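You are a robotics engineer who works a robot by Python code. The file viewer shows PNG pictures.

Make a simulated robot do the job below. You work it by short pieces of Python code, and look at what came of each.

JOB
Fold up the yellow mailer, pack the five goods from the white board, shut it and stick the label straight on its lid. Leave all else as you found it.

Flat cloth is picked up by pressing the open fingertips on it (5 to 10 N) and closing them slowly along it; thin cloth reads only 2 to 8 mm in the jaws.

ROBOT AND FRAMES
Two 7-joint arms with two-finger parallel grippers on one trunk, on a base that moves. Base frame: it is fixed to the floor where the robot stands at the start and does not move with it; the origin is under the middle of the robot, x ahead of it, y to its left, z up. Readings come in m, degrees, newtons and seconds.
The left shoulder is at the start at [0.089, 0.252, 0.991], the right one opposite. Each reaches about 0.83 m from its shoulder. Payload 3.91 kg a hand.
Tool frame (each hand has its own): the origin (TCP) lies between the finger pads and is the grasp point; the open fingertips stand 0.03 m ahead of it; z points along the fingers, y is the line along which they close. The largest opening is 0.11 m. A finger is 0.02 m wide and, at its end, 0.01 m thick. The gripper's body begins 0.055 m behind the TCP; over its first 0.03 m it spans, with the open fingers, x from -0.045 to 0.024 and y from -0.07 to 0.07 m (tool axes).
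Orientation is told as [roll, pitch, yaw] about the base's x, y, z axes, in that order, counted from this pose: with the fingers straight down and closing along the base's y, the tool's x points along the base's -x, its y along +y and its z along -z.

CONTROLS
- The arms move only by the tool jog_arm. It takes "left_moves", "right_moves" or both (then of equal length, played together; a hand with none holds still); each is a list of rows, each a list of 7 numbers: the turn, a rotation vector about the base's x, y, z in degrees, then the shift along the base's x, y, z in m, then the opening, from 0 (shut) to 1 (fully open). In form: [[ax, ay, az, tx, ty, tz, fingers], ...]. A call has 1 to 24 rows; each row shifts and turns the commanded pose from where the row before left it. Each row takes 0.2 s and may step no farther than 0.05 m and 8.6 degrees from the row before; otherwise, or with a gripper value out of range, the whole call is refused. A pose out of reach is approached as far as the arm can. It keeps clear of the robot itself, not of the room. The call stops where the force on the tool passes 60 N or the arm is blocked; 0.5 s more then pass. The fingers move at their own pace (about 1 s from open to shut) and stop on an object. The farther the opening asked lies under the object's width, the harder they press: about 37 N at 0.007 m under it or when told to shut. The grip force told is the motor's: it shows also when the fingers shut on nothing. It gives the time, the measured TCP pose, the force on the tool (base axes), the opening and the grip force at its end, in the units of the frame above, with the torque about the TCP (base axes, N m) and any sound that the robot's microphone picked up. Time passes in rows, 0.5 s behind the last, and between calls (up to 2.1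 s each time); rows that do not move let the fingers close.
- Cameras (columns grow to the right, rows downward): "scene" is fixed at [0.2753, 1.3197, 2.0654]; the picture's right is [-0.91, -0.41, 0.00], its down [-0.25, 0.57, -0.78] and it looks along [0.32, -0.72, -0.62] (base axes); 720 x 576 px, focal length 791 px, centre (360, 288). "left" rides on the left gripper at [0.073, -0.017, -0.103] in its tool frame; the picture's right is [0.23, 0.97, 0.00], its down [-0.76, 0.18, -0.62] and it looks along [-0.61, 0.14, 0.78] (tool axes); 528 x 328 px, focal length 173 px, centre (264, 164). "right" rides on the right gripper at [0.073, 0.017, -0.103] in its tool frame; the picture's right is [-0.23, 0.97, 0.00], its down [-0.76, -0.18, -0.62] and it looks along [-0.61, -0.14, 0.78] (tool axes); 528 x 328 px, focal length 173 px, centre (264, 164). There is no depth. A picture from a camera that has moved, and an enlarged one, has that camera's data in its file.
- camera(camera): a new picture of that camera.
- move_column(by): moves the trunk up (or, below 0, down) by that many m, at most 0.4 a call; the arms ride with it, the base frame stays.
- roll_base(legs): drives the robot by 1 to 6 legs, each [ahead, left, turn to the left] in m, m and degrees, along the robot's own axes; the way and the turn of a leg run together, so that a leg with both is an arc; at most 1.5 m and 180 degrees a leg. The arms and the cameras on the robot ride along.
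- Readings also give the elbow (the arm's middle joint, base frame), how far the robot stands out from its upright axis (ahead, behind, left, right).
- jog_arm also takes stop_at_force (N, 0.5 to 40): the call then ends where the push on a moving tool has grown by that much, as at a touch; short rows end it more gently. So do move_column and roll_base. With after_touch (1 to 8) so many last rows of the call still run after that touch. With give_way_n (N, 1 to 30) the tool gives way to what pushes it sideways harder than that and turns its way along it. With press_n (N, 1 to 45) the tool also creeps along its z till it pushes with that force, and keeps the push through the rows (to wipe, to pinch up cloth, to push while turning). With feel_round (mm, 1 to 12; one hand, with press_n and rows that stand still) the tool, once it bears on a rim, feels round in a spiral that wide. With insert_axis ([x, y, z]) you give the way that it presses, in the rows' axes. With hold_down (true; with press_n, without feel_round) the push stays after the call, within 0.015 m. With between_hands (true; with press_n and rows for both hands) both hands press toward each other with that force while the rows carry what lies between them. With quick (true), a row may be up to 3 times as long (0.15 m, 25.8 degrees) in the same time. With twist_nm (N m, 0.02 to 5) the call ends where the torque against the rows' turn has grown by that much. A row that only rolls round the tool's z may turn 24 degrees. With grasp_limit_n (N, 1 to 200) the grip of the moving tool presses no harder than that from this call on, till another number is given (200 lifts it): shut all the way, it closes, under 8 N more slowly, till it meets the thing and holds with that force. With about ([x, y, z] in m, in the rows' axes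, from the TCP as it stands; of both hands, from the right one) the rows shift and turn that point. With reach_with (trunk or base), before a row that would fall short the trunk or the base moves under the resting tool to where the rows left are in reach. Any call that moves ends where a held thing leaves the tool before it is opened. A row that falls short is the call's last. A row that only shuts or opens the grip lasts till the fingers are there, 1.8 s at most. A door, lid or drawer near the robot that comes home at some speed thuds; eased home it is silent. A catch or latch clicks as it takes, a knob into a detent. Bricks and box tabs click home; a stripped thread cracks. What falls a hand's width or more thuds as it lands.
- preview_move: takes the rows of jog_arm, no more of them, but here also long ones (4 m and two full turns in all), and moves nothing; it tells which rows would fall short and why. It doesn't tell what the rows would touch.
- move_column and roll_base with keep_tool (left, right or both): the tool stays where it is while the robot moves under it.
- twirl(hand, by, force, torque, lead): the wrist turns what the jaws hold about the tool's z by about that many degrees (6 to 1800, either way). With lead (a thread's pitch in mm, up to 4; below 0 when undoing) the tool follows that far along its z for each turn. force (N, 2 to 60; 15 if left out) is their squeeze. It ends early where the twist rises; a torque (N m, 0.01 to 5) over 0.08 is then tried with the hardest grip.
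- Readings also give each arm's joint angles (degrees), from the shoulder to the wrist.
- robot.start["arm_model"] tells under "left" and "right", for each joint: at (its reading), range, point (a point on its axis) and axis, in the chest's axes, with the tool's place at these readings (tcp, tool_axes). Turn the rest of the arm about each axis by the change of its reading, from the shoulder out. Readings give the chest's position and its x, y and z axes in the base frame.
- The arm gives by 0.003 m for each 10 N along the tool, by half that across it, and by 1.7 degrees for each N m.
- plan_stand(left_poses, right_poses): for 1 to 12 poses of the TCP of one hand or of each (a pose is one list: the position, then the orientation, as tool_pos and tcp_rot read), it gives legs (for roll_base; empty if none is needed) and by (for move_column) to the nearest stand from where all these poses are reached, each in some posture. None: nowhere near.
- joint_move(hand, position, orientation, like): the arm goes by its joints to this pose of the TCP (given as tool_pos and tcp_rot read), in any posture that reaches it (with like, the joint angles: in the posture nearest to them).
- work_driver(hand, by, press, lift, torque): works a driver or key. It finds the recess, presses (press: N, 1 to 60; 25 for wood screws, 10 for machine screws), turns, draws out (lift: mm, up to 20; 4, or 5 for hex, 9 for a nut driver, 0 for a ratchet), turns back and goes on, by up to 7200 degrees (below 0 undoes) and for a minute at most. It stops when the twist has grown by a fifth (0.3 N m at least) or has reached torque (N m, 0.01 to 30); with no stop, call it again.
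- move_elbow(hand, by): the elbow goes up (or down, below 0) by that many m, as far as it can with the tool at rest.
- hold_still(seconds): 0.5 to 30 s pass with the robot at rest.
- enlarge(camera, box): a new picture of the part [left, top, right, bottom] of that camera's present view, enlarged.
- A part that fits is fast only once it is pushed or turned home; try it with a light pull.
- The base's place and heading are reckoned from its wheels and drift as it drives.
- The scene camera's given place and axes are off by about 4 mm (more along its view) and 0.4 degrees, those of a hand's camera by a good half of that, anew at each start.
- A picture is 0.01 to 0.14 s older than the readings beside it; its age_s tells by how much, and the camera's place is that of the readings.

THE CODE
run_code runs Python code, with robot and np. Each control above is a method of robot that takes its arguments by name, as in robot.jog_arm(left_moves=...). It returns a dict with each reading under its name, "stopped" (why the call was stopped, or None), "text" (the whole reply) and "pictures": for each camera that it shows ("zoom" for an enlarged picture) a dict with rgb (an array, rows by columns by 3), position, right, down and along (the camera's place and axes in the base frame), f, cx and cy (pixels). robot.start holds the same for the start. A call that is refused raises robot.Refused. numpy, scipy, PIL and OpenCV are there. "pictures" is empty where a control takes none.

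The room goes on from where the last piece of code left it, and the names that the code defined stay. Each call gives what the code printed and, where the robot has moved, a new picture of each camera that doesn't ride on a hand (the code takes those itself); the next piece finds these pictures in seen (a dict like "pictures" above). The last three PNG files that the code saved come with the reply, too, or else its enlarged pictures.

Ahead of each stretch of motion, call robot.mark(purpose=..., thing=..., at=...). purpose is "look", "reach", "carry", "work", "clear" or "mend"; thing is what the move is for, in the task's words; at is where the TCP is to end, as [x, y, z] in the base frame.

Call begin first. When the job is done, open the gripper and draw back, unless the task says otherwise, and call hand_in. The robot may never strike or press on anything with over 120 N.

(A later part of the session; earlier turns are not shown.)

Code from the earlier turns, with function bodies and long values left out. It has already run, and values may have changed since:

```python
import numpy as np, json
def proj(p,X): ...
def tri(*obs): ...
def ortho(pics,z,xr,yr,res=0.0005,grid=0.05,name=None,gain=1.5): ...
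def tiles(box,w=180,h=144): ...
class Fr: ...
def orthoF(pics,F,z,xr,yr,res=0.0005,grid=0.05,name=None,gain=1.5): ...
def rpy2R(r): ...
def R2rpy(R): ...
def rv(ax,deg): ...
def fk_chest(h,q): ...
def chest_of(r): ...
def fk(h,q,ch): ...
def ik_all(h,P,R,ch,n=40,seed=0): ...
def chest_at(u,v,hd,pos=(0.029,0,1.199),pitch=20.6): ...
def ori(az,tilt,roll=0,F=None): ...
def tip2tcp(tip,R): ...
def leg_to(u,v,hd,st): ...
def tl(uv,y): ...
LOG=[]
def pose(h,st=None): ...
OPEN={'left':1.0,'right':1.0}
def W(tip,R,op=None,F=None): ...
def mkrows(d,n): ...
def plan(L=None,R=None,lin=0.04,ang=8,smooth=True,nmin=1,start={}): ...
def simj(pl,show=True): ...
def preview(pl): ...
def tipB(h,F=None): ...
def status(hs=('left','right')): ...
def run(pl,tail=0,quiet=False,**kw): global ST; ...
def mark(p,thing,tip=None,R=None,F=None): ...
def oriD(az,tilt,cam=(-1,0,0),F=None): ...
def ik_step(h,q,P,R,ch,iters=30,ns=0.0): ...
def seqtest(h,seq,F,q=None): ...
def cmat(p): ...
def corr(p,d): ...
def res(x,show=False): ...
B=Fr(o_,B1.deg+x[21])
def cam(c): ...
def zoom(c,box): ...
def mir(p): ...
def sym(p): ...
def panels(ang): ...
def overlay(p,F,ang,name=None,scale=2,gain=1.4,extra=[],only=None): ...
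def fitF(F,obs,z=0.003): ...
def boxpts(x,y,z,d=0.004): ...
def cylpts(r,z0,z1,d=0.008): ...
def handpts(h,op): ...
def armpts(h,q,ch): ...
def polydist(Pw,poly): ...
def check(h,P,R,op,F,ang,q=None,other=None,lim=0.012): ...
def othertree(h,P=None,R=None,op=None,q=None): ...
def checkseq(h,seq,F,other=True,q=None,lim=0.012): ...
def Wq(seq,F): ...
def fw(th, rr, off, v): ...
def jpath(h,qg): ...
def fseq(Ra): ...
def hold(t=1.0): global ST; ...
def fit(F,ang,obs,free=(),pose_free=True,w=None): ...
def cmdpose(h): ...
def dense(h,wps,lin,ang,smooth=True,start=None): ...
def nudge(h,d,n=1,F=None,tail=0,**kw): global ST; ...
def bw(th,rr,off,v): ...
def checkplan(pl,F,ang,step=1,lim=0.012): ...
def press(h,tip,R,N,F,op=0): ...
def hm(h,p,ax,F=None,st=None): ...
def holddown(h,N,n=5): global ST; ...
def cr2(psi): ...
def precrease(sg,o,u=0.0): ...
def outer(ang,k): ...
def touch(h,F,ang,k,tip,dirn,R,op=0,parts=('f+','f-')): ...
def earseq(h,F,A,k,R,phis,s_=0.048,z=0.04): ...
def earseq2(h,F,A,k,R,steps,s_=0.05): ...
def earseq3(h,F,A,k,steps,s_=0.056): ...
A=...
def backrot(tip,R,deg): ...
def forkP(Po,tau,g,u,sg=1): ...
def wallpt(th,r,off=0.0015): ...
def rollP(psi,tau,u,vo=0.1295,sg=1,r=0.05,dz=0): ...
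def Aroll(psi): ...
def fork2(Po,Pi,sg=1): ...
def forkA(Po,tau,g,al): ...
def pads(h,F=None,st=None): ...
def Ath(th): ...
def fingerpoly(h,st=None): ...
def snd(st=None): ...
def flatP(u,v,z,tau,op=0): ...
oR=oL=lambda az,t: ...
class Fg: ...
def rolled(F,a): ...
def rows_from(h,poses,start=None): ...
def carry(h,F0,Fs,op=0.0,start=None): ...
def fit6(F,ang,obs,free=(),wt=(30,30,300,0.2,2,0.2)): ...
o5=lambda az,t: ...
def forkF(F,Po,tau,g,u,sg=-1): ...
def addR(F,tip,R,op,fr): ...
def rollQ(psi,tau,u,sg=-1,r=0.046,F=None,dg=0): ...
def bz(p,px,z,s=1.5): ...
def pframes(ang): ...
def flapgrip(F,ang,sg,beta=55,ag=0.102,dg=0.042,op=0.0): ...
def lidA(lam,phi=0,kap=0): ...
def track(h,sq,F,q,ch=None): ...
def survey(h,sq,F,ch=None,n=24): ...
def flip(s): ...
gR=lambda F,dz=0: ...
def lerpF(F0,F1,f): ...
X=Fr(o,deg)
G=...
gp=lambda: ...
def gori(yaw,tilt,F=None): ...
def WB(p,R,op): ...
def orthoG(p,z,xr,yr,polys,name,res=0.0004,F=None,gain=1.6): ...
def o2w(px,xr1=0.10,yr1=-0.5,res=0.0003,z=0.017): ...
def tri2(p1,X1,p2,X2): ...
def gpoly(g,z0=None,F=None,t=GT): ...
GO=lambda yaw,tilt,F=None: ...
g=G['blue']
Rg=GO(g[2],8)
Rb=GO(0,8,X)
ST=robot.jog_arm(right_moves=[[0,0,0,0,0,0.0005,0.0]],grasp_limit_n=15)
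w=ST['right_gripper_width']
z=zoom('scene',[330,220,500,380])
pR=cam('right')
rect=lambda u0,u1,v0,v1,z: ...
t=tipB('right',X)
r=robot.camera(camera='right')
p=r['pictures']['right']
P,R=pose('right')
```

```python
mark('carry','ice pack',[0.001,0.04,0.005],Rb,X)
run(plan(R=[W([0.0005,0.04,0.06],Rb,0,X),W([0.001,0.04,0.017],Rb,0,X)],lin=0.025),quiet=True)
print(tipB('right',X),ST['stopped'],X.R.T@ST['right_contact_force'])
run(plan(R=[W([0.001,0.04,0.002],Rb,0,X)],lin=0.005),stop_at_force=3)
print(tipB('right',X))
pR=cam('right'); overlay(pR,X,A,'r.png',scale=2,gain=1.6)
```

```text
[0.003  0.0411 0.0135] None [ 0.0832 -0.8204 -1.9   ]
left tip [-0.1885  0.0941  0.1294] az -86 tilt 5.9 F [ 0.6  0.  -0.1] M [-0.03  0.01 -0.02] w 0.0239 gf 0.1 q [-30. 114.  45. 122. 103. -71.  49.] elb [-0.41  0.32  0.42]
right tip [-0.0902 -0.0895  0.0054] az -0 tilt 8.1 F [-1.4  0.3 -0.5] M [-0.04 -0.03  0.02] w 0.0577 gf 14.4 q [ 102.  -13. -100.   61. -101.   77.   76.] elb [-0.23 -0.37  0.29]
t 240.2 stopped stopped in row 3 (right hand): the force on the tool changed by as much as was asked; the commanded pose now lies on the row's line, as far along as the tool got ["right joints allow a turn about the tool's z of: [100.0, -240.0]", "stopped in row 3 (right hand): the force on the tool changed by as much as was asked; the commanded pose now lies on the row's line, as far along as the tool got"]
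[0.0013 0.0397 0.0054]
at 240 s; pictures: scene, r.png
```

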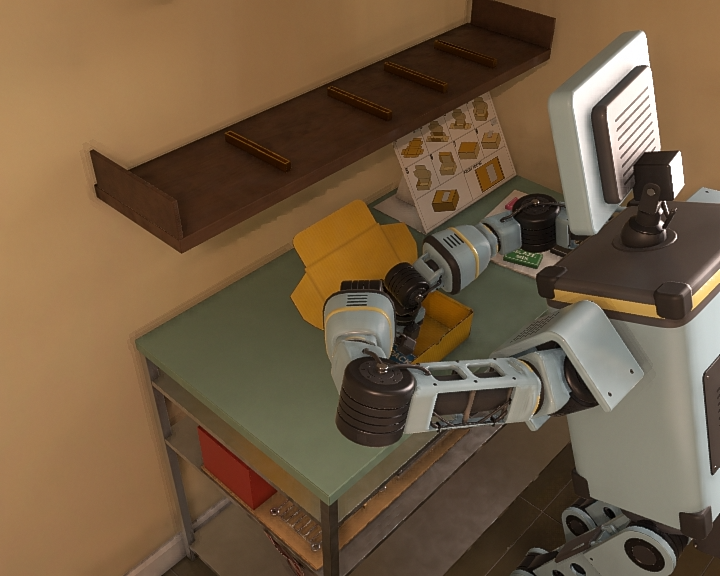

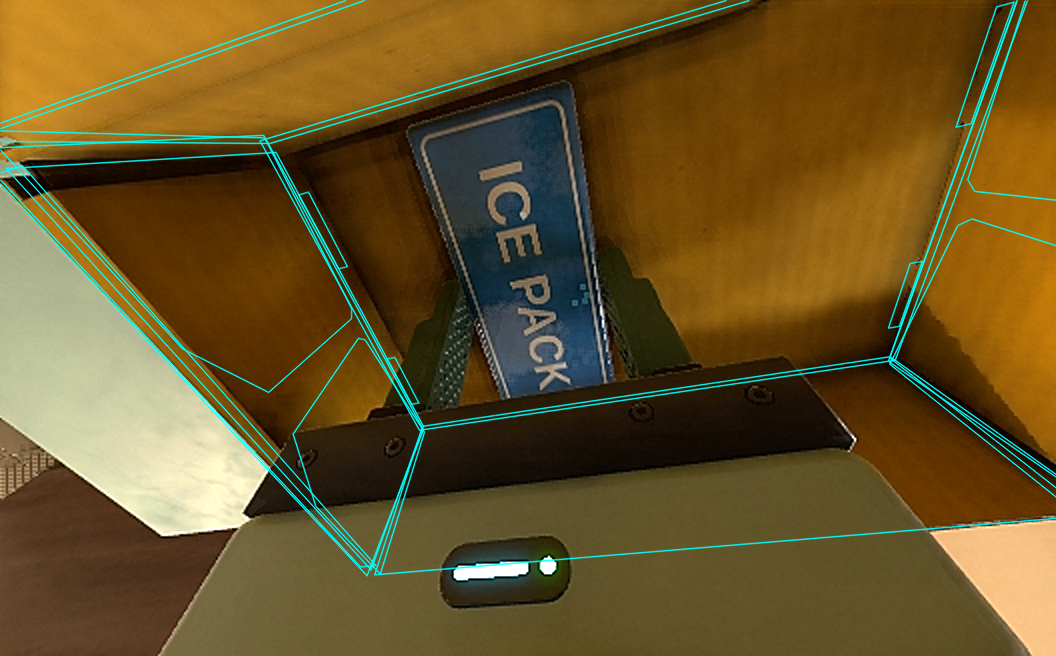

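```python
CMD={}
def go(L=None,R=None,lin=0.04,ang=8,chk=None,tail=0,quiet=False,dry=False,nmin=1,smooth=True,**kw):
    "plan from the tracked commanded pose, gate on the preview, run"
    st={h:CMD[h] for h in CMD}
    pl=plan(L=L,R=R,lin=lin,ang=ang,start=st,nmin=nmin,smooth=smooth)
    if chk is not None: checkplan(pl,X,chk)
    ok=preview(pl)['text'].startswith('every row')
    if dry or not ok: print('NOT RUN'); return pl
    run(pl,tail=tail,quiet=quiet,**kw)
    for h in pl:
        if ST['stopped'] or any(k in kw for k in('press_n','give_way_n')): CMD.pop(h,None)
        else: CMD[h]=(pl[h][1][-1],pl[h][2][-1])
    return pl
def grip(h,op,**kw):
    global ST
    ST=robot.jog_arm(**{h+'_moves':[[0,0,0,0,0,0,op]]},**kw); LOG.append(ST); OPEN[h]=op
    print(h,'w',ST[h+'_gripper_width'],'gf',ST[h+'_finger_force'],ST['stopped'])
g=G['pink']; Rg=GO(g[2],13); OP2=0.075/0.11
wp=[W([0.001,0.04,0.05],Rb,OP2,X),W([0.001,0.025,0.10],Rb,OP2,X),W([0.0,-0.10,0.115],Rb,OP2,X),WB([-0.09,-0.42,0.115],Rb,OP2),WB([g[0]-0.01,g[1]+0.03,0.065],Rg,OP2),WB([g[0],g[1],0.04],Rg,OP2)]
pl=go(R=wp+[WB([g[0],g[1],0.012],Rg,OP2)],chk=A,dry=True)
```

```text
1 right [0.001 0.04  0.013] f+~bot 10, f-~bot 10
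23 right [ 0.098 -0.645  0.012] f+~TABLE 10, f-~TABLE 10
every row is in reach
NOT RUN
at 240 s; pictures: scene
```

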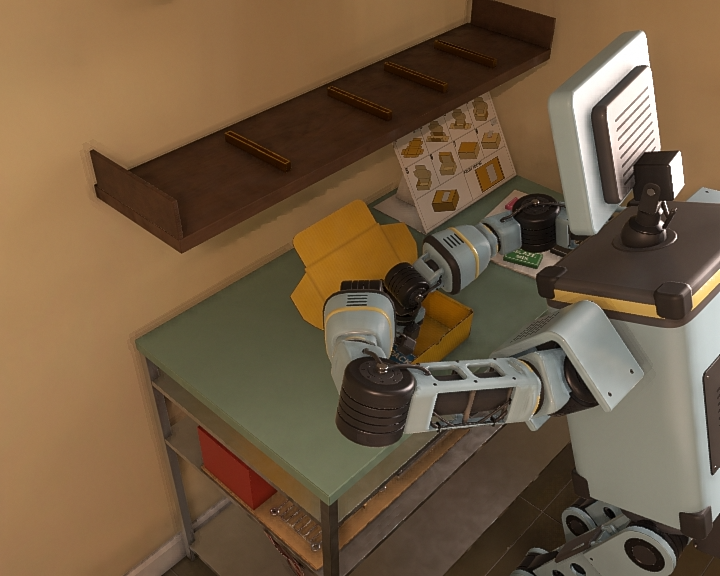

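```python
mark('clear','ice pack',[0.001,0.025,0.10],Rb,X)
grip('right',OP2)
mark('reach','cured salmon pack',[g[0],g[1],0.012],Rg,B)
go(R=wp)
pR=cam('right')
orthoG(pR,0.021,(-0.24,0.12),(-0.90,-0.54),[gpoly(G[k])[0] for k in ('pink','red','green','black')],'o.png')
```

```text
right w 0.0746 gf 0.1 None
every row is in reach
left tip [-0.1882  0.094   0.1296] az -86 tilt 5.9 F [-0.6 -0.8  0.7] M [ 0.03 -0.04 -0.02] w 0.0239 gf 0.1 q [-30. 114.  45. 122. 103. -71.  49.] elb [-0.41  0.32  0.42]
right tip [ 0.0035 -0.7746  0.0389] az 3 tilt 12.9 F [ 0.3 -0.2  0.4] M [ 0.05  0.05 -0.01] w 0.0746 gf 0.0 q [102.  58. -92.  57. -87.  67.  -6.] elb [-0.35 -0.74  0.31]
t 245.2 stopped None ["right joints allow a turn about the tool's z of: [170.0, -160.0]"]
at 245 s; pictures: scene, o.png
```

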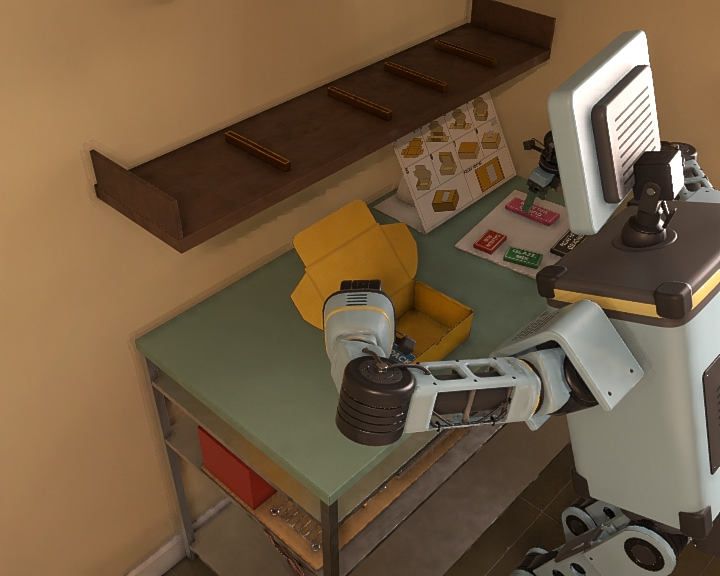

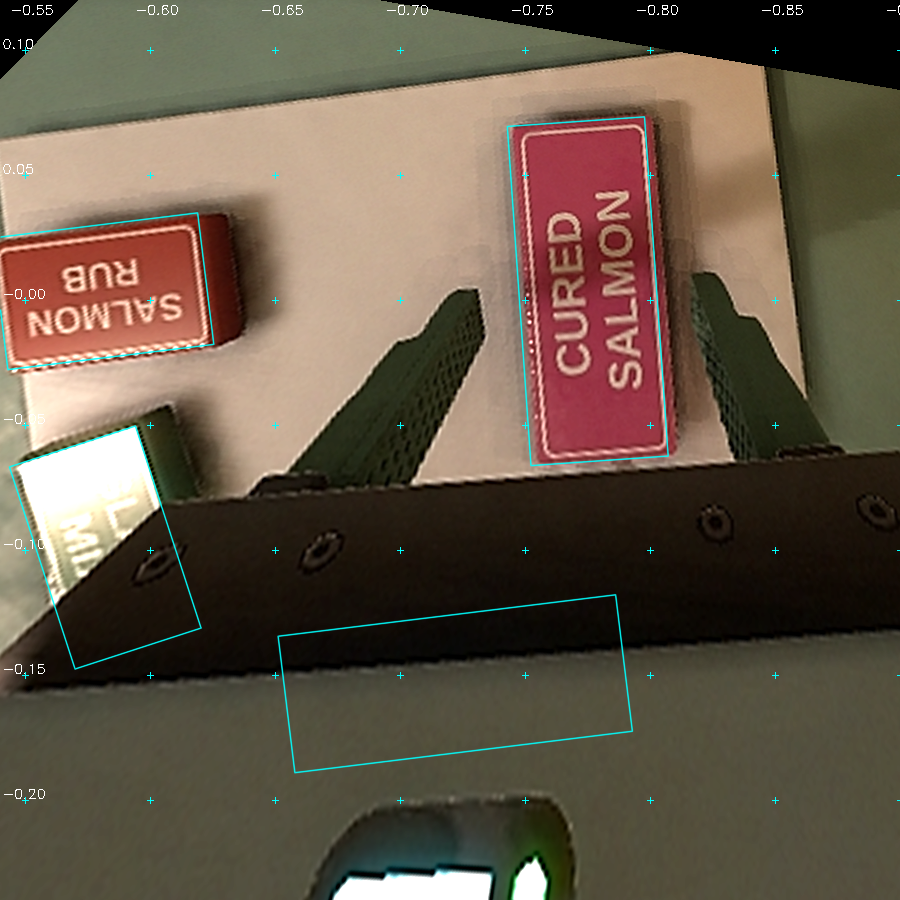

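```python
go(R=[WB([g[0],g[1],0.0135],Rg,OP2)],lin=0.012,quiet=True)
print(tipB('right'),(B.R.T@ST['right_contact_force']).round(1))
grip('right',0.0); t0=tipB('right'); print(t0)
Rb2=GO(0,13,X)
if 0.045<ST['right_gripper_width']<0.062:
    mark('carry','cured salmon pack',[0.001,-0.04,0.007],Rb2,X)
    go(R=[WB([g[0]-0.002,g[1]+0.002,0.035],Rg,0),WB([g[0]-0.02,g[1]+0.05,0.075],Rg,0),WB([-0.09,-0.42,0.12],Rb2,0),W([0.001,-0.075,0.118],Rb2,0,X),W([0.001,-0.04,0.098],Rb2,0,X)],chk=A)
pR=cam('right'); t=tipB('right',X); print(t)
orthoG(pR,t[2]+0.008,(-0.11,0.11),(-0.15,0.15),[rect(t[0]-0.068,t[0]+0.068,t[1]-0.029,t[1]+0.029,0.081)],'o3.png',res=0.0003,F=X,gain=2.2)
orthoG(pR,0.015,(-0.11,0.11),(-0.15,0.15),[rect(-0.0775,0.0775,-0.1195,0.1195,0.003),rect(-0.067,0.069,0.011,0.069,0.003)],'o1.png',res=0.0003,F=X,gain=2.2)
```

```text
every row is in reach
[ 0.0047 -0.7749  0.0145] [-0.3  0.8 -0.5]
right w 0.0578 gf 14.6 None
[ 0.0047 -0.7746  0.0146]
every row is in reach
left tip [-0.1885  0.0936  0.1298] az -86 tilt 5.9 F [ 0.3 -0.4  0.5] M [-0.02  0.02 -0.01] w 0.0239 gf 0.0 q [-29. 114.  45. 122. 103. -71.  49.] elb [-0.41  0.32  0.42]
right tip [-0.0926 -0.1702  0.0975] az -1 tilt 12.8 F [ 0.3 -0.8 -1.5] M [ 0.   -0.03 -0.02] w 0.0578 gf 13.9 q [ 112.    4.  -95.   87. -102.   84.   84.] elb [-0.21 -0.47  0.34]
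t 251.5 stopped None ["right joints allow a turn about the tool's z of: [90.0, -250.0]"]
[-0.0008 -0.0409  0.0975]
at 252 s; pictures: scene, o3.png, o1.png
```

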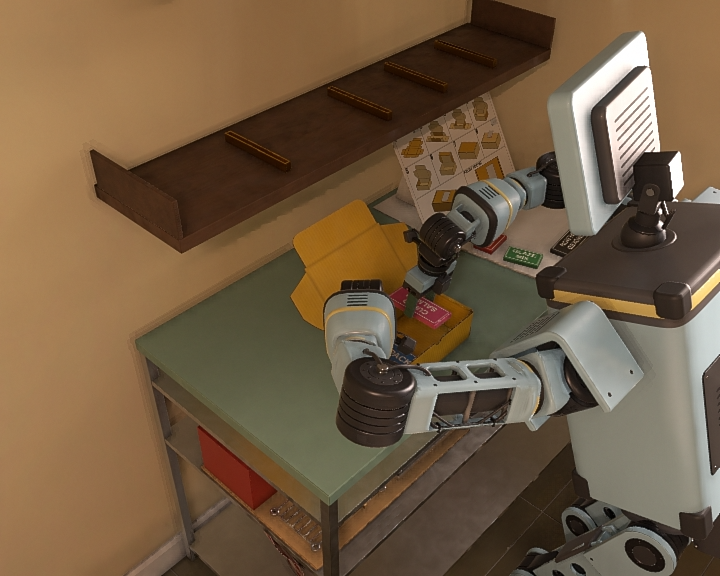

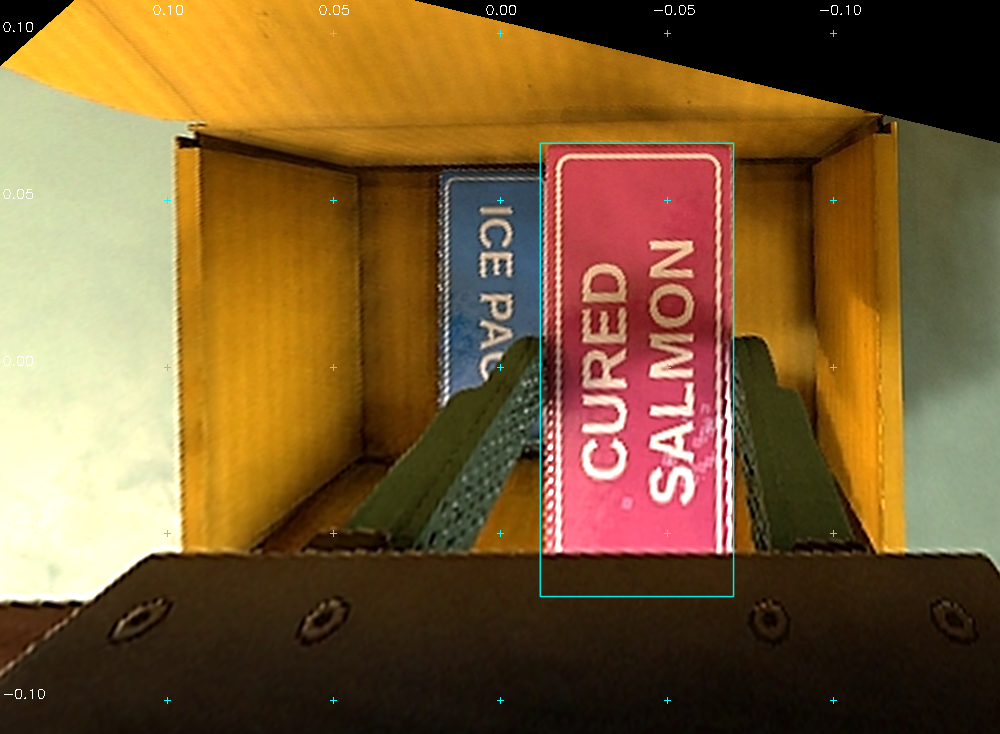

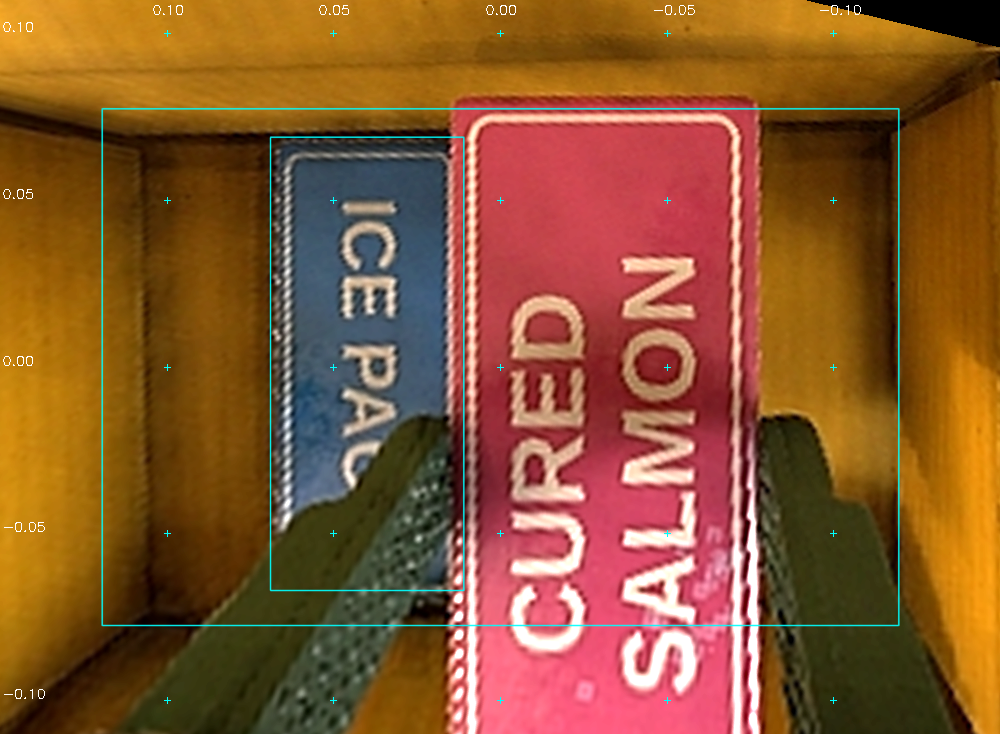

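```python
go(R=[W([0.002,-0.04,0.06],Rb2,0,X),W([0.002,-0.04,0.02],Rb2,0,X)],lin=0.025,quiet=True)
print(tipB('right',X),ST['stopped'],(X.R.T@ST['right_contact_force']).round(1))
go(R=[W([0.002,-0.04,0.004],Rb2,0,X)],lin=0.005,stop_at_force=3,quiet=True)
t=tipB('right',X); print(t,ST['stopped'])
OP3=0.071/0.11
if t[2]<0.013:
    mark('clear','cured salmon pack',[0.001,-0.05,0.10],Rb2,X); grip('right',OP3)
g=G['black']; Rg=GO(g[2],6)
wp=[W([0.002,-0.04,0.05],Rb2,OP3,X),W([0.0,-0.05,0.10],Rb2,OP3,X),W([-0.005,-0.13,0.112],GO(12,11,X),OP2,X),WB([-0.12,-0.45,0.11],GO(55,8),OP2),WB([g[0],g[1]+0.03,0.06],Rg,OP2),WB([g[0],g[1],0.04],Rg,OP2)]
pl=go(R=wp+[WB([g[0],g[1],0.012],Rg,OP2)],chk=A,dry=True)
Rb3=GO(90,6,X)
back=[WB([g[0],g[1],0.04],Rg,0),WB([g[0]+0.01,g[1]+0.06,0.08],Rg,0),WB([-0.10,-0.42,0.118],Rb3,0),W([0.005,-0.08,0.118],Rb3,0,X),W([0.015,0.0,0.095],Rb3,0,X),W([0.015,0,0.02],Rb3,0.6,X)]
pl=go(R=wp+[WB([g[0],g[1],0.012],Rg,OP2)]+back,chk=A,dry=True)
```

```text
every row is in reach
[ 0.0003 -0.0414  0.0191] None [-0.9  0.3 -1.1]
every row is in reach
[ 0.0013 -0.0407  0.0099] stopped in row 4 (right hand): the force on the tool changed by as much as was asked; the commanded pose now lies on the row's line, as far along as the tool got
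right w 0.0715 gf 0.0 None
18 right [-0.06  -0.593  0.012] f+~TABLE 11, f-~TABLE 11
every row is in reach
NOT RUN
18 right [-0.06  -0.593  0.012] f+~TABLE 11, f-~TABLE 11
every row is in reach
NOT RUN
at 255 s; pictures: scene
```

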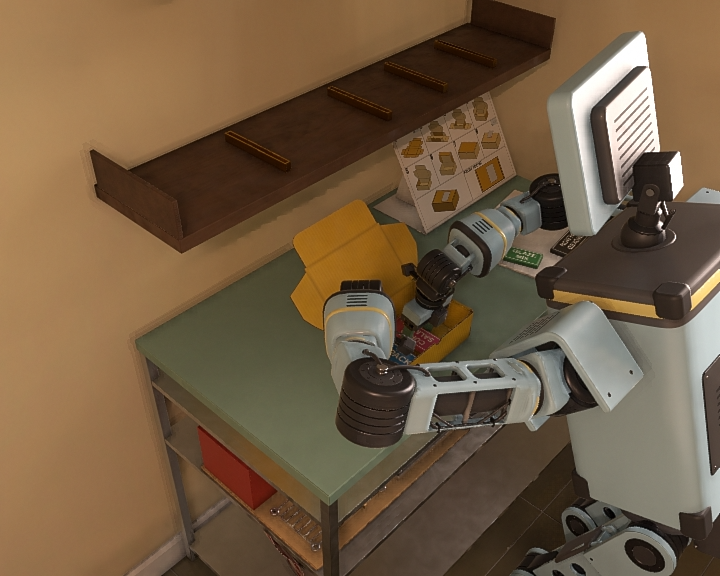

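```python
mark('reach','smoked salmon pack',[g[0],g[1],0.012],Rg,B)
go(R=wp)
pR=cam('right')
orthoG(pR,0.021,(-0.26,0.10),(-0.86,-0.50),[gpoly(G[k])[0] for k in ('red','green','black')],'o.png')
z=zoom('scene',[370,270,490,380]); overlay(z,X,A,'z.png',scale=1.2,gain=1.3,only=['bot'])
```

```text
every row is in reach
left tip [-0.1885  0.0945  0.1292] az -86 tilt 5.9 F [ 0.8  0.6 -0.1] M [ 0.01 -0.03 -0.01] w 0.0239 gf 0.0 q [-30. 114.  45. 122. 103. -71.  49.] elb [-0.41  0.32  0.42]
right tip [-0.1523 -0.7197  0.037 ] az 98 tilt 6.3 F [ 0.2  0.1 -0.4] M [-0.01 -0.   -0.01] w 0.0747 gf 0.0 q [104.  77. -96.  92. -85.  77. -84.] elb [-0.45 -0.79  0.32]
t 258.8 stopped None ["right joints allow a turn about the tool's z of: [250.0, -80.0]"]
at 259 s; pictures: scene, o.png, z.png
```

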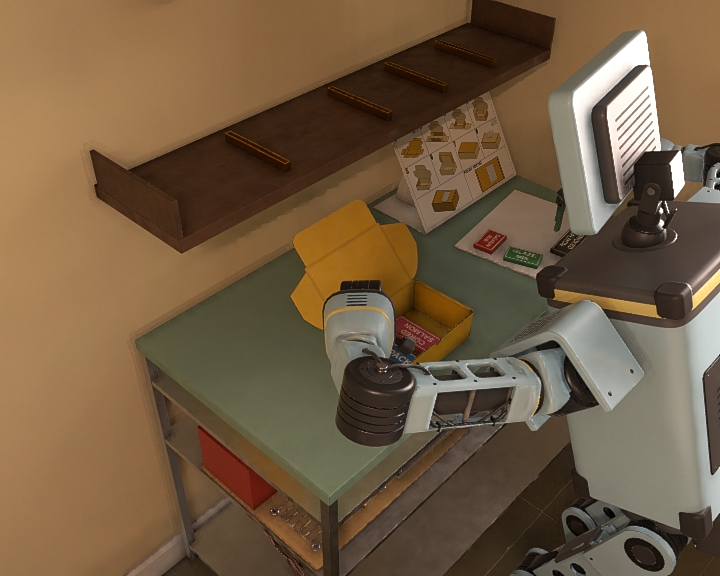

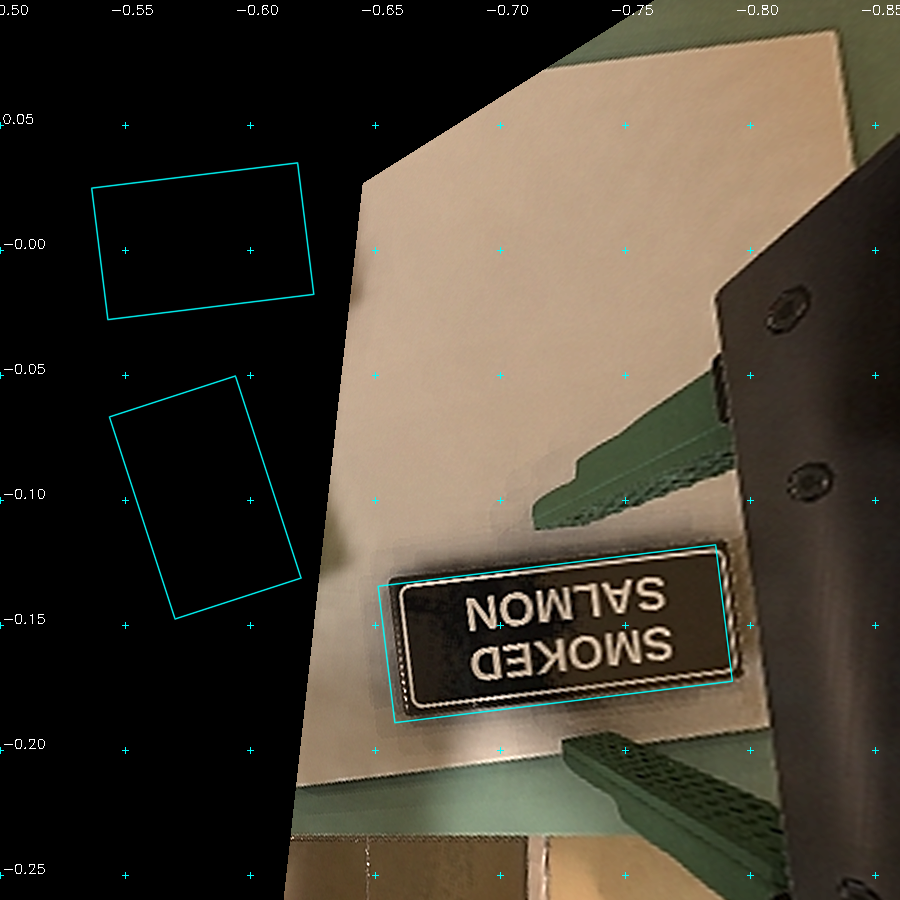

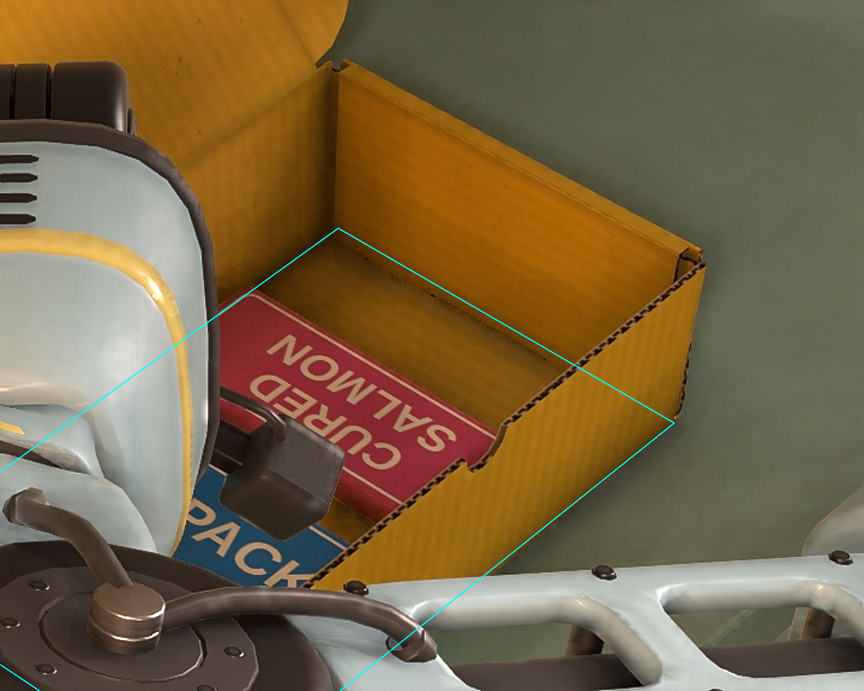

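```python
g[0],g[1]=-0.1515,-0.7255
go(R=[WB([g[0]-0.001,g[1]-0.001,0.0145],Rg,OP2)],lin=0.012,quiet=True)
print(tipB('right'),(B.R.T@ST['right_contact_force']).round(1))
grip('right',0.0); t0=tipB('right'); print(t0)
if 0.045<ST['right_gripper_width']<0.062:
    mark('carry','smoked salmon pack',[0.015,0,0.02],Rb3,X)
    go(R=[WB([g[0],g[1],0.04],Rg,0),WB([g[0]+0.01,g[1]+0.06,0.08],Rg,0),WB([-0.10,-0.41,0.12],Rb3,0),W([0.005,-0.07,0.12],Rb3,0,X),W([0.015,0.0,0.095],Rb3,0,X),W([0.015,0,0.036],Rb3,0,X)],chk=A)
pR=cam('right'); t=tipB('right',X); print(t)
overlay(pR,X,A,'r.png',scale=2,gain=1.6)
```

```text
every row is in reach
[-0.1514 -0.7254  0.0131] [-0.3  0.1  1. ]
right w 0.0577 gf 14.5 None
[-0.1526 -0.7256  0.0124]
every row is in reach
left tip [-0.1886  0.0942  0.1297] az -86 tilt 5.9 F [ 0.2 -0.7  0.9] M [-0.02 -0.03 -0.02] w 0.0239 gf 0.0 q [-29. 114.  45. 122. 103. -71.  49.] elb [-0.41  0.32  0.42]
right tip [-0.08   -0.13    0.0351] az 90 tilt 6.2 F [-0.5 -0.1  0.2] M [-0.03 -0.02  0.04] w 0.0577 gf 13.8 q [105.  -3. -96.  66. -91.  77. -21.] elb [-0.21 -0.43  0.3 ]
t 265.3 stopped None ["right joints allow a turn about the tool's z of: [190.0, -150.0]"]
[ 0.0117 -0.0007  0.0351]
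at 265 s; pictures: scene, r.png
```

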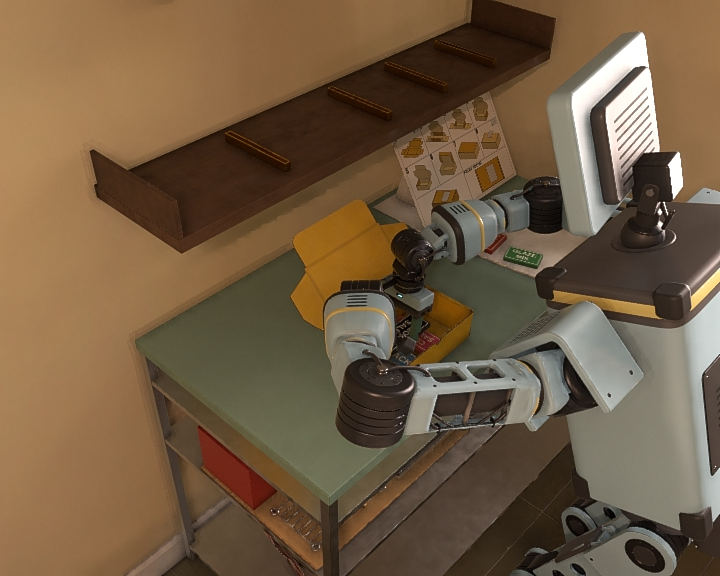

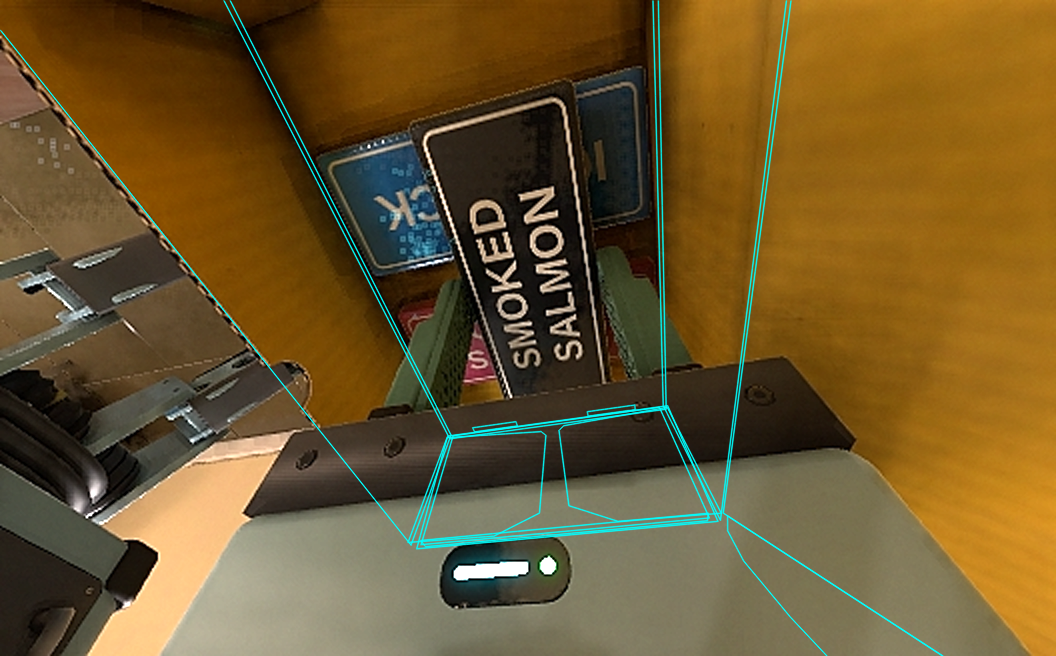

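```python
go(R=[W([0.016,0,0.014],Rb3,0,X)],lin=0.005,stop_at_force=3,quiet=True)
t=tipB('right',X); print(t,ST['stopped'])
if t[2]<0.025:
    mark('clear','smoked salmon pack',[0.012,-0.01,0.10],Rb3,X); grip('right',OP3)
    g=G['green']; Rg=GO(g[2],6)
    wp=[W([t[0],0,0.06],Rb3,OP3,X),W([0.01,-0.015,0.10],Rb3,OP3,X),W([0.0,-0.13,0.112],GO(75,6,X),OP3,X),WB([-0.10,-0.43,0.10],GO(38,6),OP3),WB([g[0],g[1]+0.02,0.06],Rg,OP3),WB([g[0],g[1],0.04],Rg,OP3)]
    pl=go(R=wp+[WB([g[0],g[1],0.012],Rg,OP3)],chk=A,dry=True)
    mark('reach','glaze mix pack',[g[0],g[1],0.012],Rg,B)
    go(R=wp)
pR=cam('right')
orthoG(pR,0.021,(-0.22,0.08),(-0.73,-0.43),[gpoly(G[k])[0] for k in ('red','green')],'o.png')
z=zoom('scene',[370,270,490,380]); overlay(z,X,A,'z.png',scale=1.2,gain=1.3,only=['bot'])
```

```text
every row is in reach
[0.0153 0.0002 0.0214] stopped in row 5 (right hand): the force on the tool changed by as much as was asked; the commanded pose now lies on the row's line, as far along as the tool got
right w 0.0715 gf 0.1 None
15 right [-0.006 -0.453  0.012] f+~TABLE 11, f-~TABLE 11
every row is in reach
NOT RUN
every row is in reach
left tip [-0.1885  0.0944  0.1295] az -86 tilt 5.9 F [ 1.3 -0.1  0.2] M [ 0.03 -0.02 -0.02] w 0.0239 gf 0.0 q [-29. 114.  45. 123. 103. -72.  49.] elb [-0.41  0.32  0.42]
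right tip [-0.0974 -0.5807  0.0404] az 19 tilt 5.9 F [-0.5  0.3 -0.7] M [ 0.   -0.01  0.01] w 0.0715 gf 0.0 q [107.  63. -97. 103. -96.  74.  22.] elb [-0.37 -0.76  0.32]
t 270.8 stopped None ["right joints allow a turn about the tool's z of: [150.0, -190.0]"]
at 271 s; pictures: scene, o.png, z.png
```

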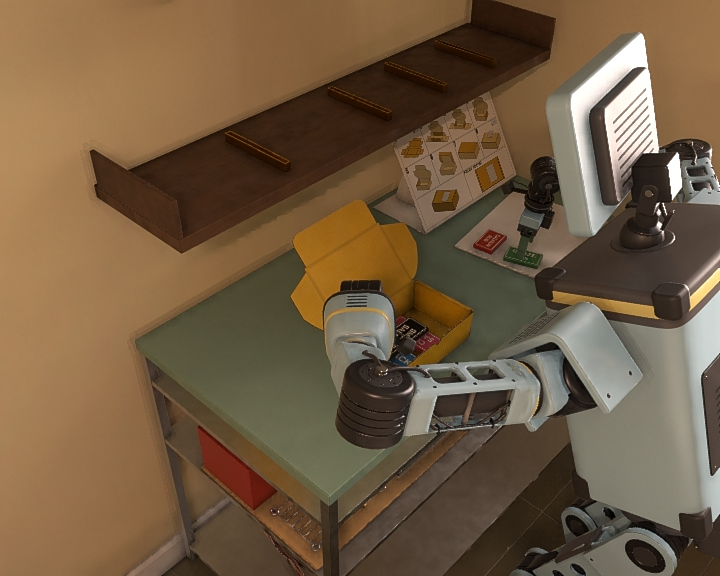

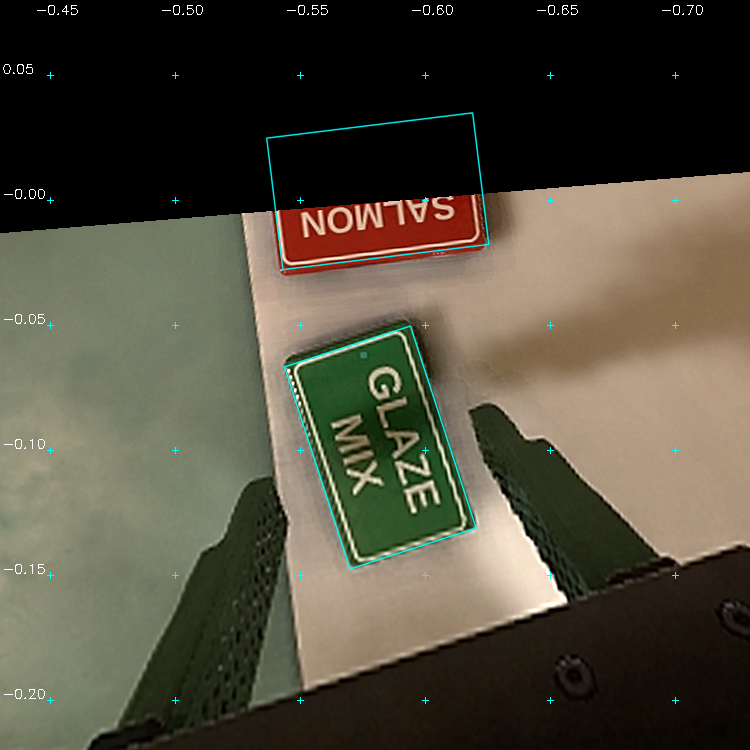

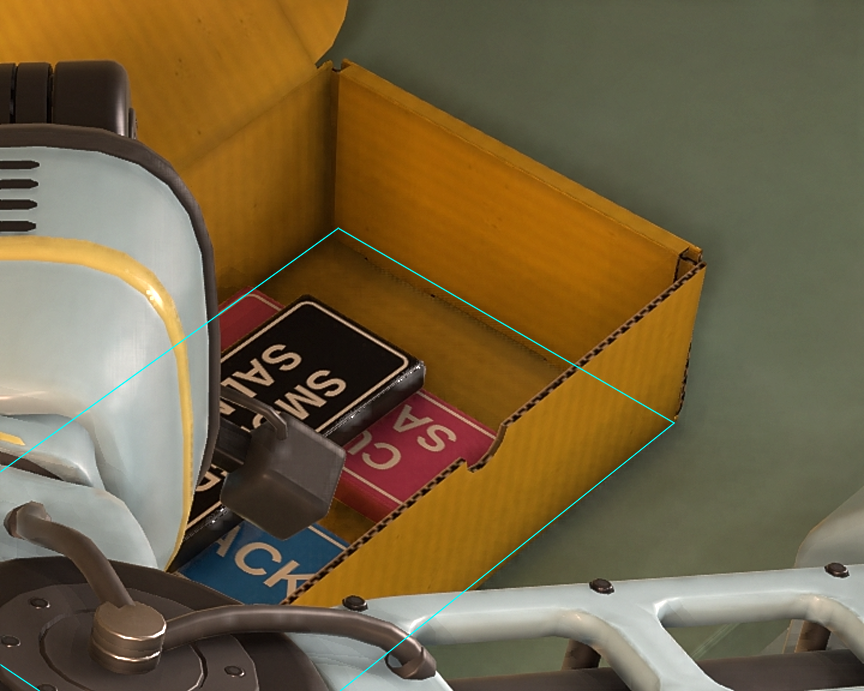

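```python
go(R=[WB([g[0],g[1],0.012],Rg,OP3)],lin=0.012,quiet=True)
print(tipB('right'),(B.R.T@ST['right_contact_force']).round(1))
grip('right',0.0); t0=tipB('right'); print(t0)
Rb4=GO(0,6,X)
if 0.045<ST['right_gripper_width']<0.062:
    mark('carry','glaze mix pack',[0.015,0.042,0.035],Rb4,X)
    go(R=[WB([g[0],g[1]+0.003,0.04],Rg,0),WB([g[0],g[1]+0.05,0.085],Rg,0),WB([-0.095,-0.36,0.118],Rb4,0),W([0.005,-0.05,0.118],Rb4,0,X),W([0.015,0.036,0.095],Rb4,0,X),W([0.015,0.042,0.05],Rb4,0,X)],chk=A)
    if not ST['stopped']:
        go(R=[W([0.016,0.042,0.028],Rb4,0,X)],lin=0.005,stop_at_force=3,quiet=True)
pR=cam('right'); t=tipB('right',X); print(t,ST['stopped'])
overlay(pR,X,A,'r.png',scale=2,gain=1.6)
```

```text
every row is in reach
[-0.0979 -0.5821  0.0123] [-0.9 -0.7  0.2]
right w 0.0543 gf 10.6 None
[-0.0972 -0.581   0.0124]
every row is in reach
left tip [-0.1883  0.0942  0.1297] az -86 tilt 5.9 F [-0.3 -0.2  0.5] M [-0.02  0.02  0.  ] w 0.0239 gf 0.0 q [-29. 114.  45. 122. 103. -71.  49.] elb [-0.41  0.32  0.42]
right tip [-0.0755 -0.0877  0.0505] az 3 tilt 5.9 F [-0.1 -0.  -0.5] M [-0.02 -0.02  0.  ] w 0.0544 gf 14.5 q [106. -14. -96.  56. -97.  81.  71.] elb [-0.23 -0.37  0.3 ]
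t 276.4 stopped None ["right joints allow a turn about the tool's z of: [100.0, -240.0]"]
every row is in reach
[0.016  0.0422 0.035 ] stopped in row 5 (right hand): the force on the tool changed by as much as was asked; the commanded pose now lies on the row's line, as far along as the tool got
at 278 s; pictures: scene, r.png
```

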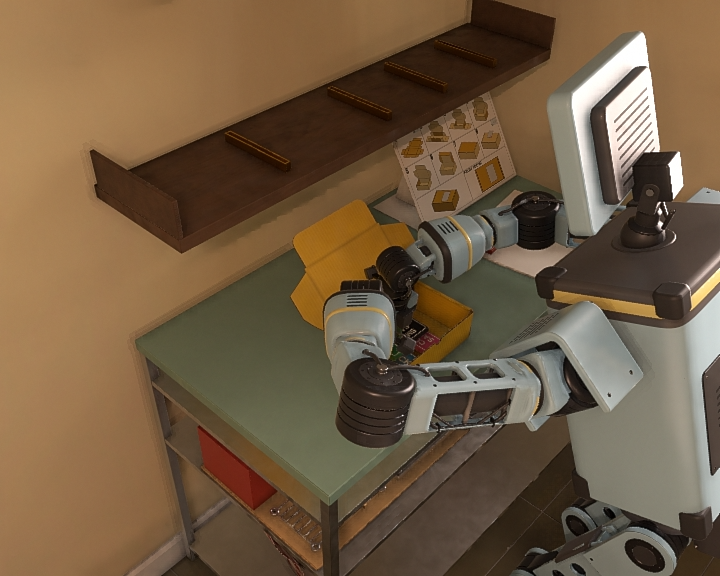

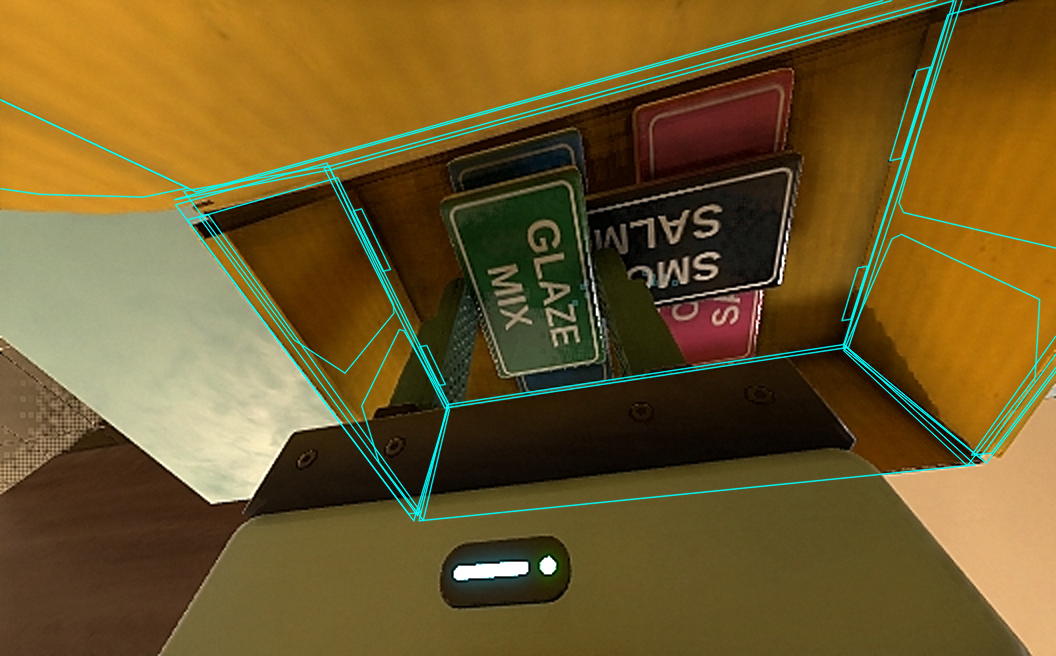

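```python
mark('clear','glaze mix pack',[0.012,0.03,0.10],Rb4,X); grip('right',OP3)
g=G['red']; Rg=GO(g[2],6)
wp=[W([0.016,0.042,0.07],Rb4,OP3,X),W([0.012,0.02,0.105],Rb4,OP3,X),W([-0.005,-0.12,0.112],GO(20,6,X),OP3,X),WB([-0.08,-0.41,0.10],GO(58,6),OP3),WB([g[0]-0.01,g[1]+0.025,0.06],GO(90,6),OP3),WB([g[0],g[1],0.04],Rg,OP3)]
pl=go(R=wp+[WB([g[0],g[1],0.012],Rg,OP3)],chk=A,dry=True)
mark('reach','salmon rub pack',[g[0],g[1],0.012],Rg,B)
go(R=wp)
pR=cam('right')
orthoG(pR,0.022,(-0.14,0.16),(-0.73,-0.43),[gpoly(G[k])[0] for k in ('red',)],'o.png')
z=zoom('scene',[370,270,490,380]); overlay(z,X,A,'z.png',scale=1.2,gain=1.3,only=['bot'])
```

```text
right w 0.0711 gf 0.1 None
17 right [ 0.097 -0.451  0.012] f+~TABLE 11, f-~TABLE 11
every row is in reach
NOT RUN
every row is in reach
left tip [-0.1883  0.0941  0.1296] az -86 tilt 5.9 F [-0.1 -0.3  0.1] M [0.02 0.02 0.  ] w 0.0239 gf 0.1 q [-29. 114.  45. 122. 103. -71.  49.] elb [-0.41  0.33  0.42]
right tip [ 0.0059 -0.58    0.0384] az 98 tilt 6.0 F [ 0.1 -0.5  0.4] M [0.   0.   0.02] w 0.0711 gf 0.0 q [103.  44. -91.  64. -86.  81. -77.] elb [-0.29 -0.68  0.3 ]
t 282.2 stopped None ["right joints allow a turn about the tool's z of: [250.0, -90.0]"]
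at 282 s; pictures: scene, o.png, z.png
```

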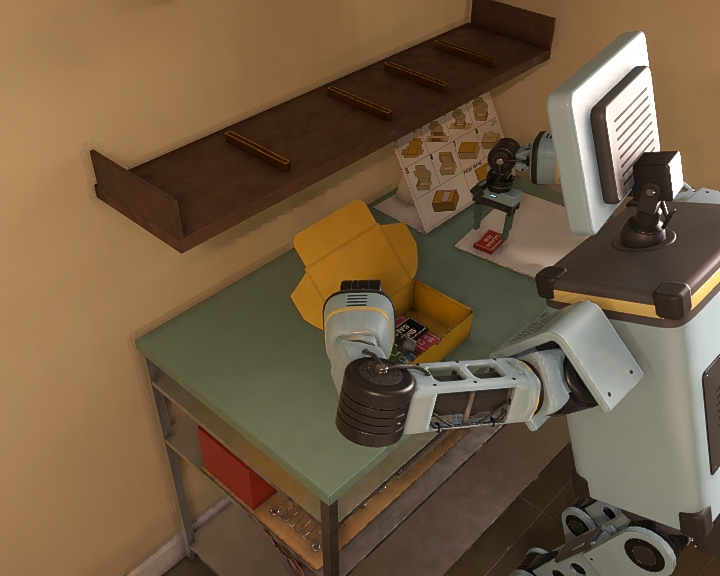

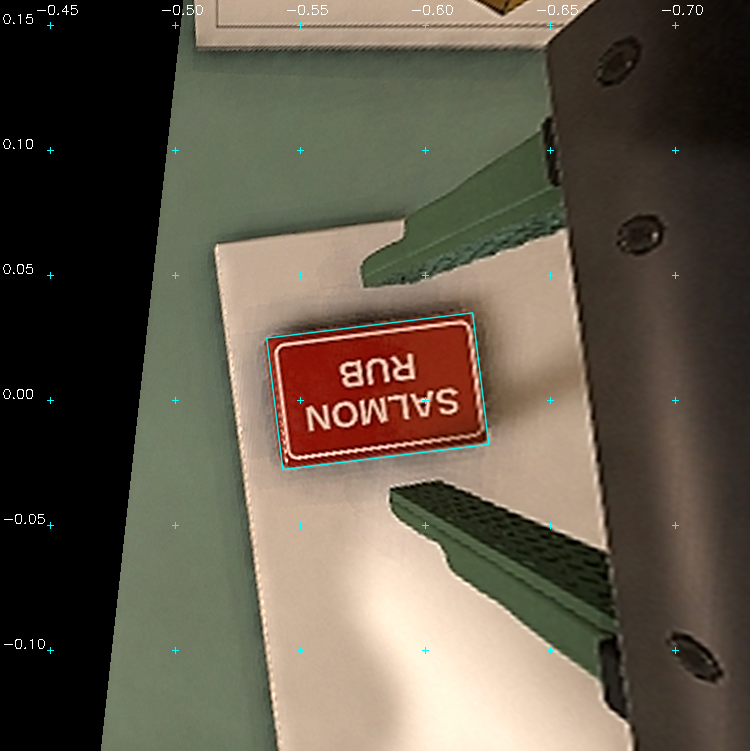

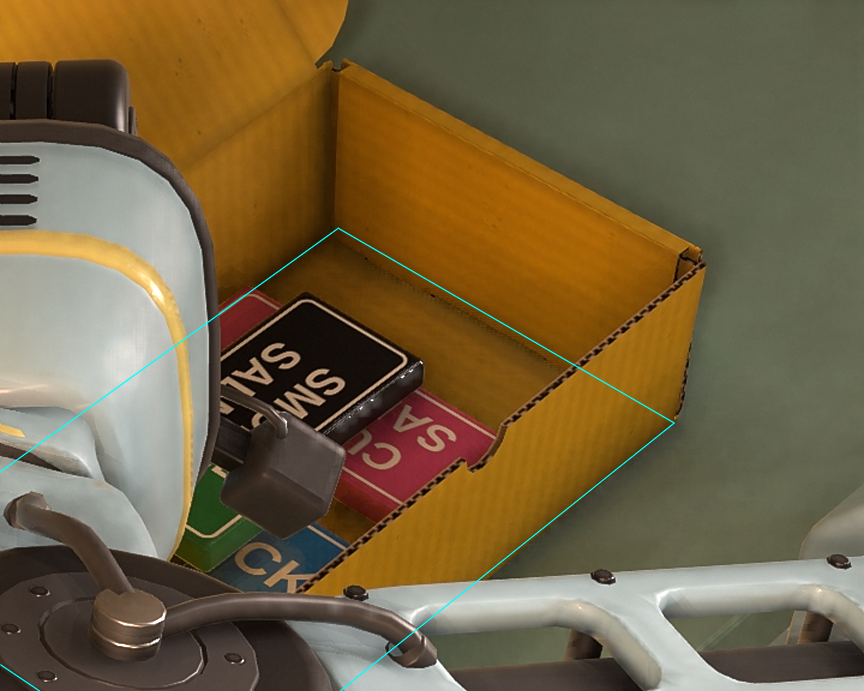

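```python
go(R=[WB([g[0]-0.001,g[1],0.0135],Rg,OP3)],lin=0.012,quiet=True)
print(tipB('right'),(B.R.T@ST['right_contact_force']).round(1))
grip('right',0.0); t0=tipB('right'); print(t0)
if 0.045<ST['right_gripper_width']<0.062:
    mark('carry','salmon rub pack',[0.015,-0.034,0.035],Rb3,X)
    go(R=[WB([g[0]-0.003,g[1]+0.003,0.04],Rg,0),WB([g[0]-0.03,g[1]+0.05,0.085],Rg,0),WB([-0.095,-0.38,0.118],Rb3,0),W([0.003,-0.09,0.118],Rb3,0,X),W([0.015,-0.037,0.092],Rb3,0,X),W([0.015,-0.034,0.051],Rb3,0,X)],chk=A)
    if not ST['stopped']:
        go(R=[W([0.016,-0.034,0.028],Rb3,0,X)],lin=0.005,stop_at_force=3,quiet=True)
pR=cam('right'); t=tipB('right',X); print(t,ST['stopped'])
overlay(pR,X,A,'r.png',scale=2,gain=1.6)
pL=cam('left'); overlay(pL,X,A,'l.png',scale=2,gain=1.6)
```

```text
every row is in reach
[ 0.0041 -0.5809  0.0118] [-0.4  0.4 -0.8]
right w 0.0543 gf 14.3 None
[ 0.0045 -0.5804  0.0117]
every row is in reach
left tip [-0.1883  0.0938  0.1299] az -86 tilt 5.9 F [-0.5 -0.7  0.2] M [-0.    0.01  0.02] w 0.0239 gf 0.3 q [-29. 114.  45. 122. 103. -71.  49.] elb [-0.41  0.32  0.42]
right tip [-0.0766 -0.1649  0.0521] az 88 tilt 5.8 F [0.3 0.  0.6] M [-0.   -0.02 -0.02] w 0.0543 gf 13.9 q [106.   3. -94.  72. -91.  78. -21.] elb [-0.21 -0.46  0.3 ]
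t 287.6 stopped None ["right joints allow a turn about the tool's z of: [190.0, -150.0]"]
every row is in reach
[ 0.0164 -0.0339  0.0336] stopped in row 5 (right hand): the force on the tool changed by as much as was asked; the commanded pose now lies on the row's line, as far along as the tool got
at 289 s; pictures: scene, r.png, l.png
```

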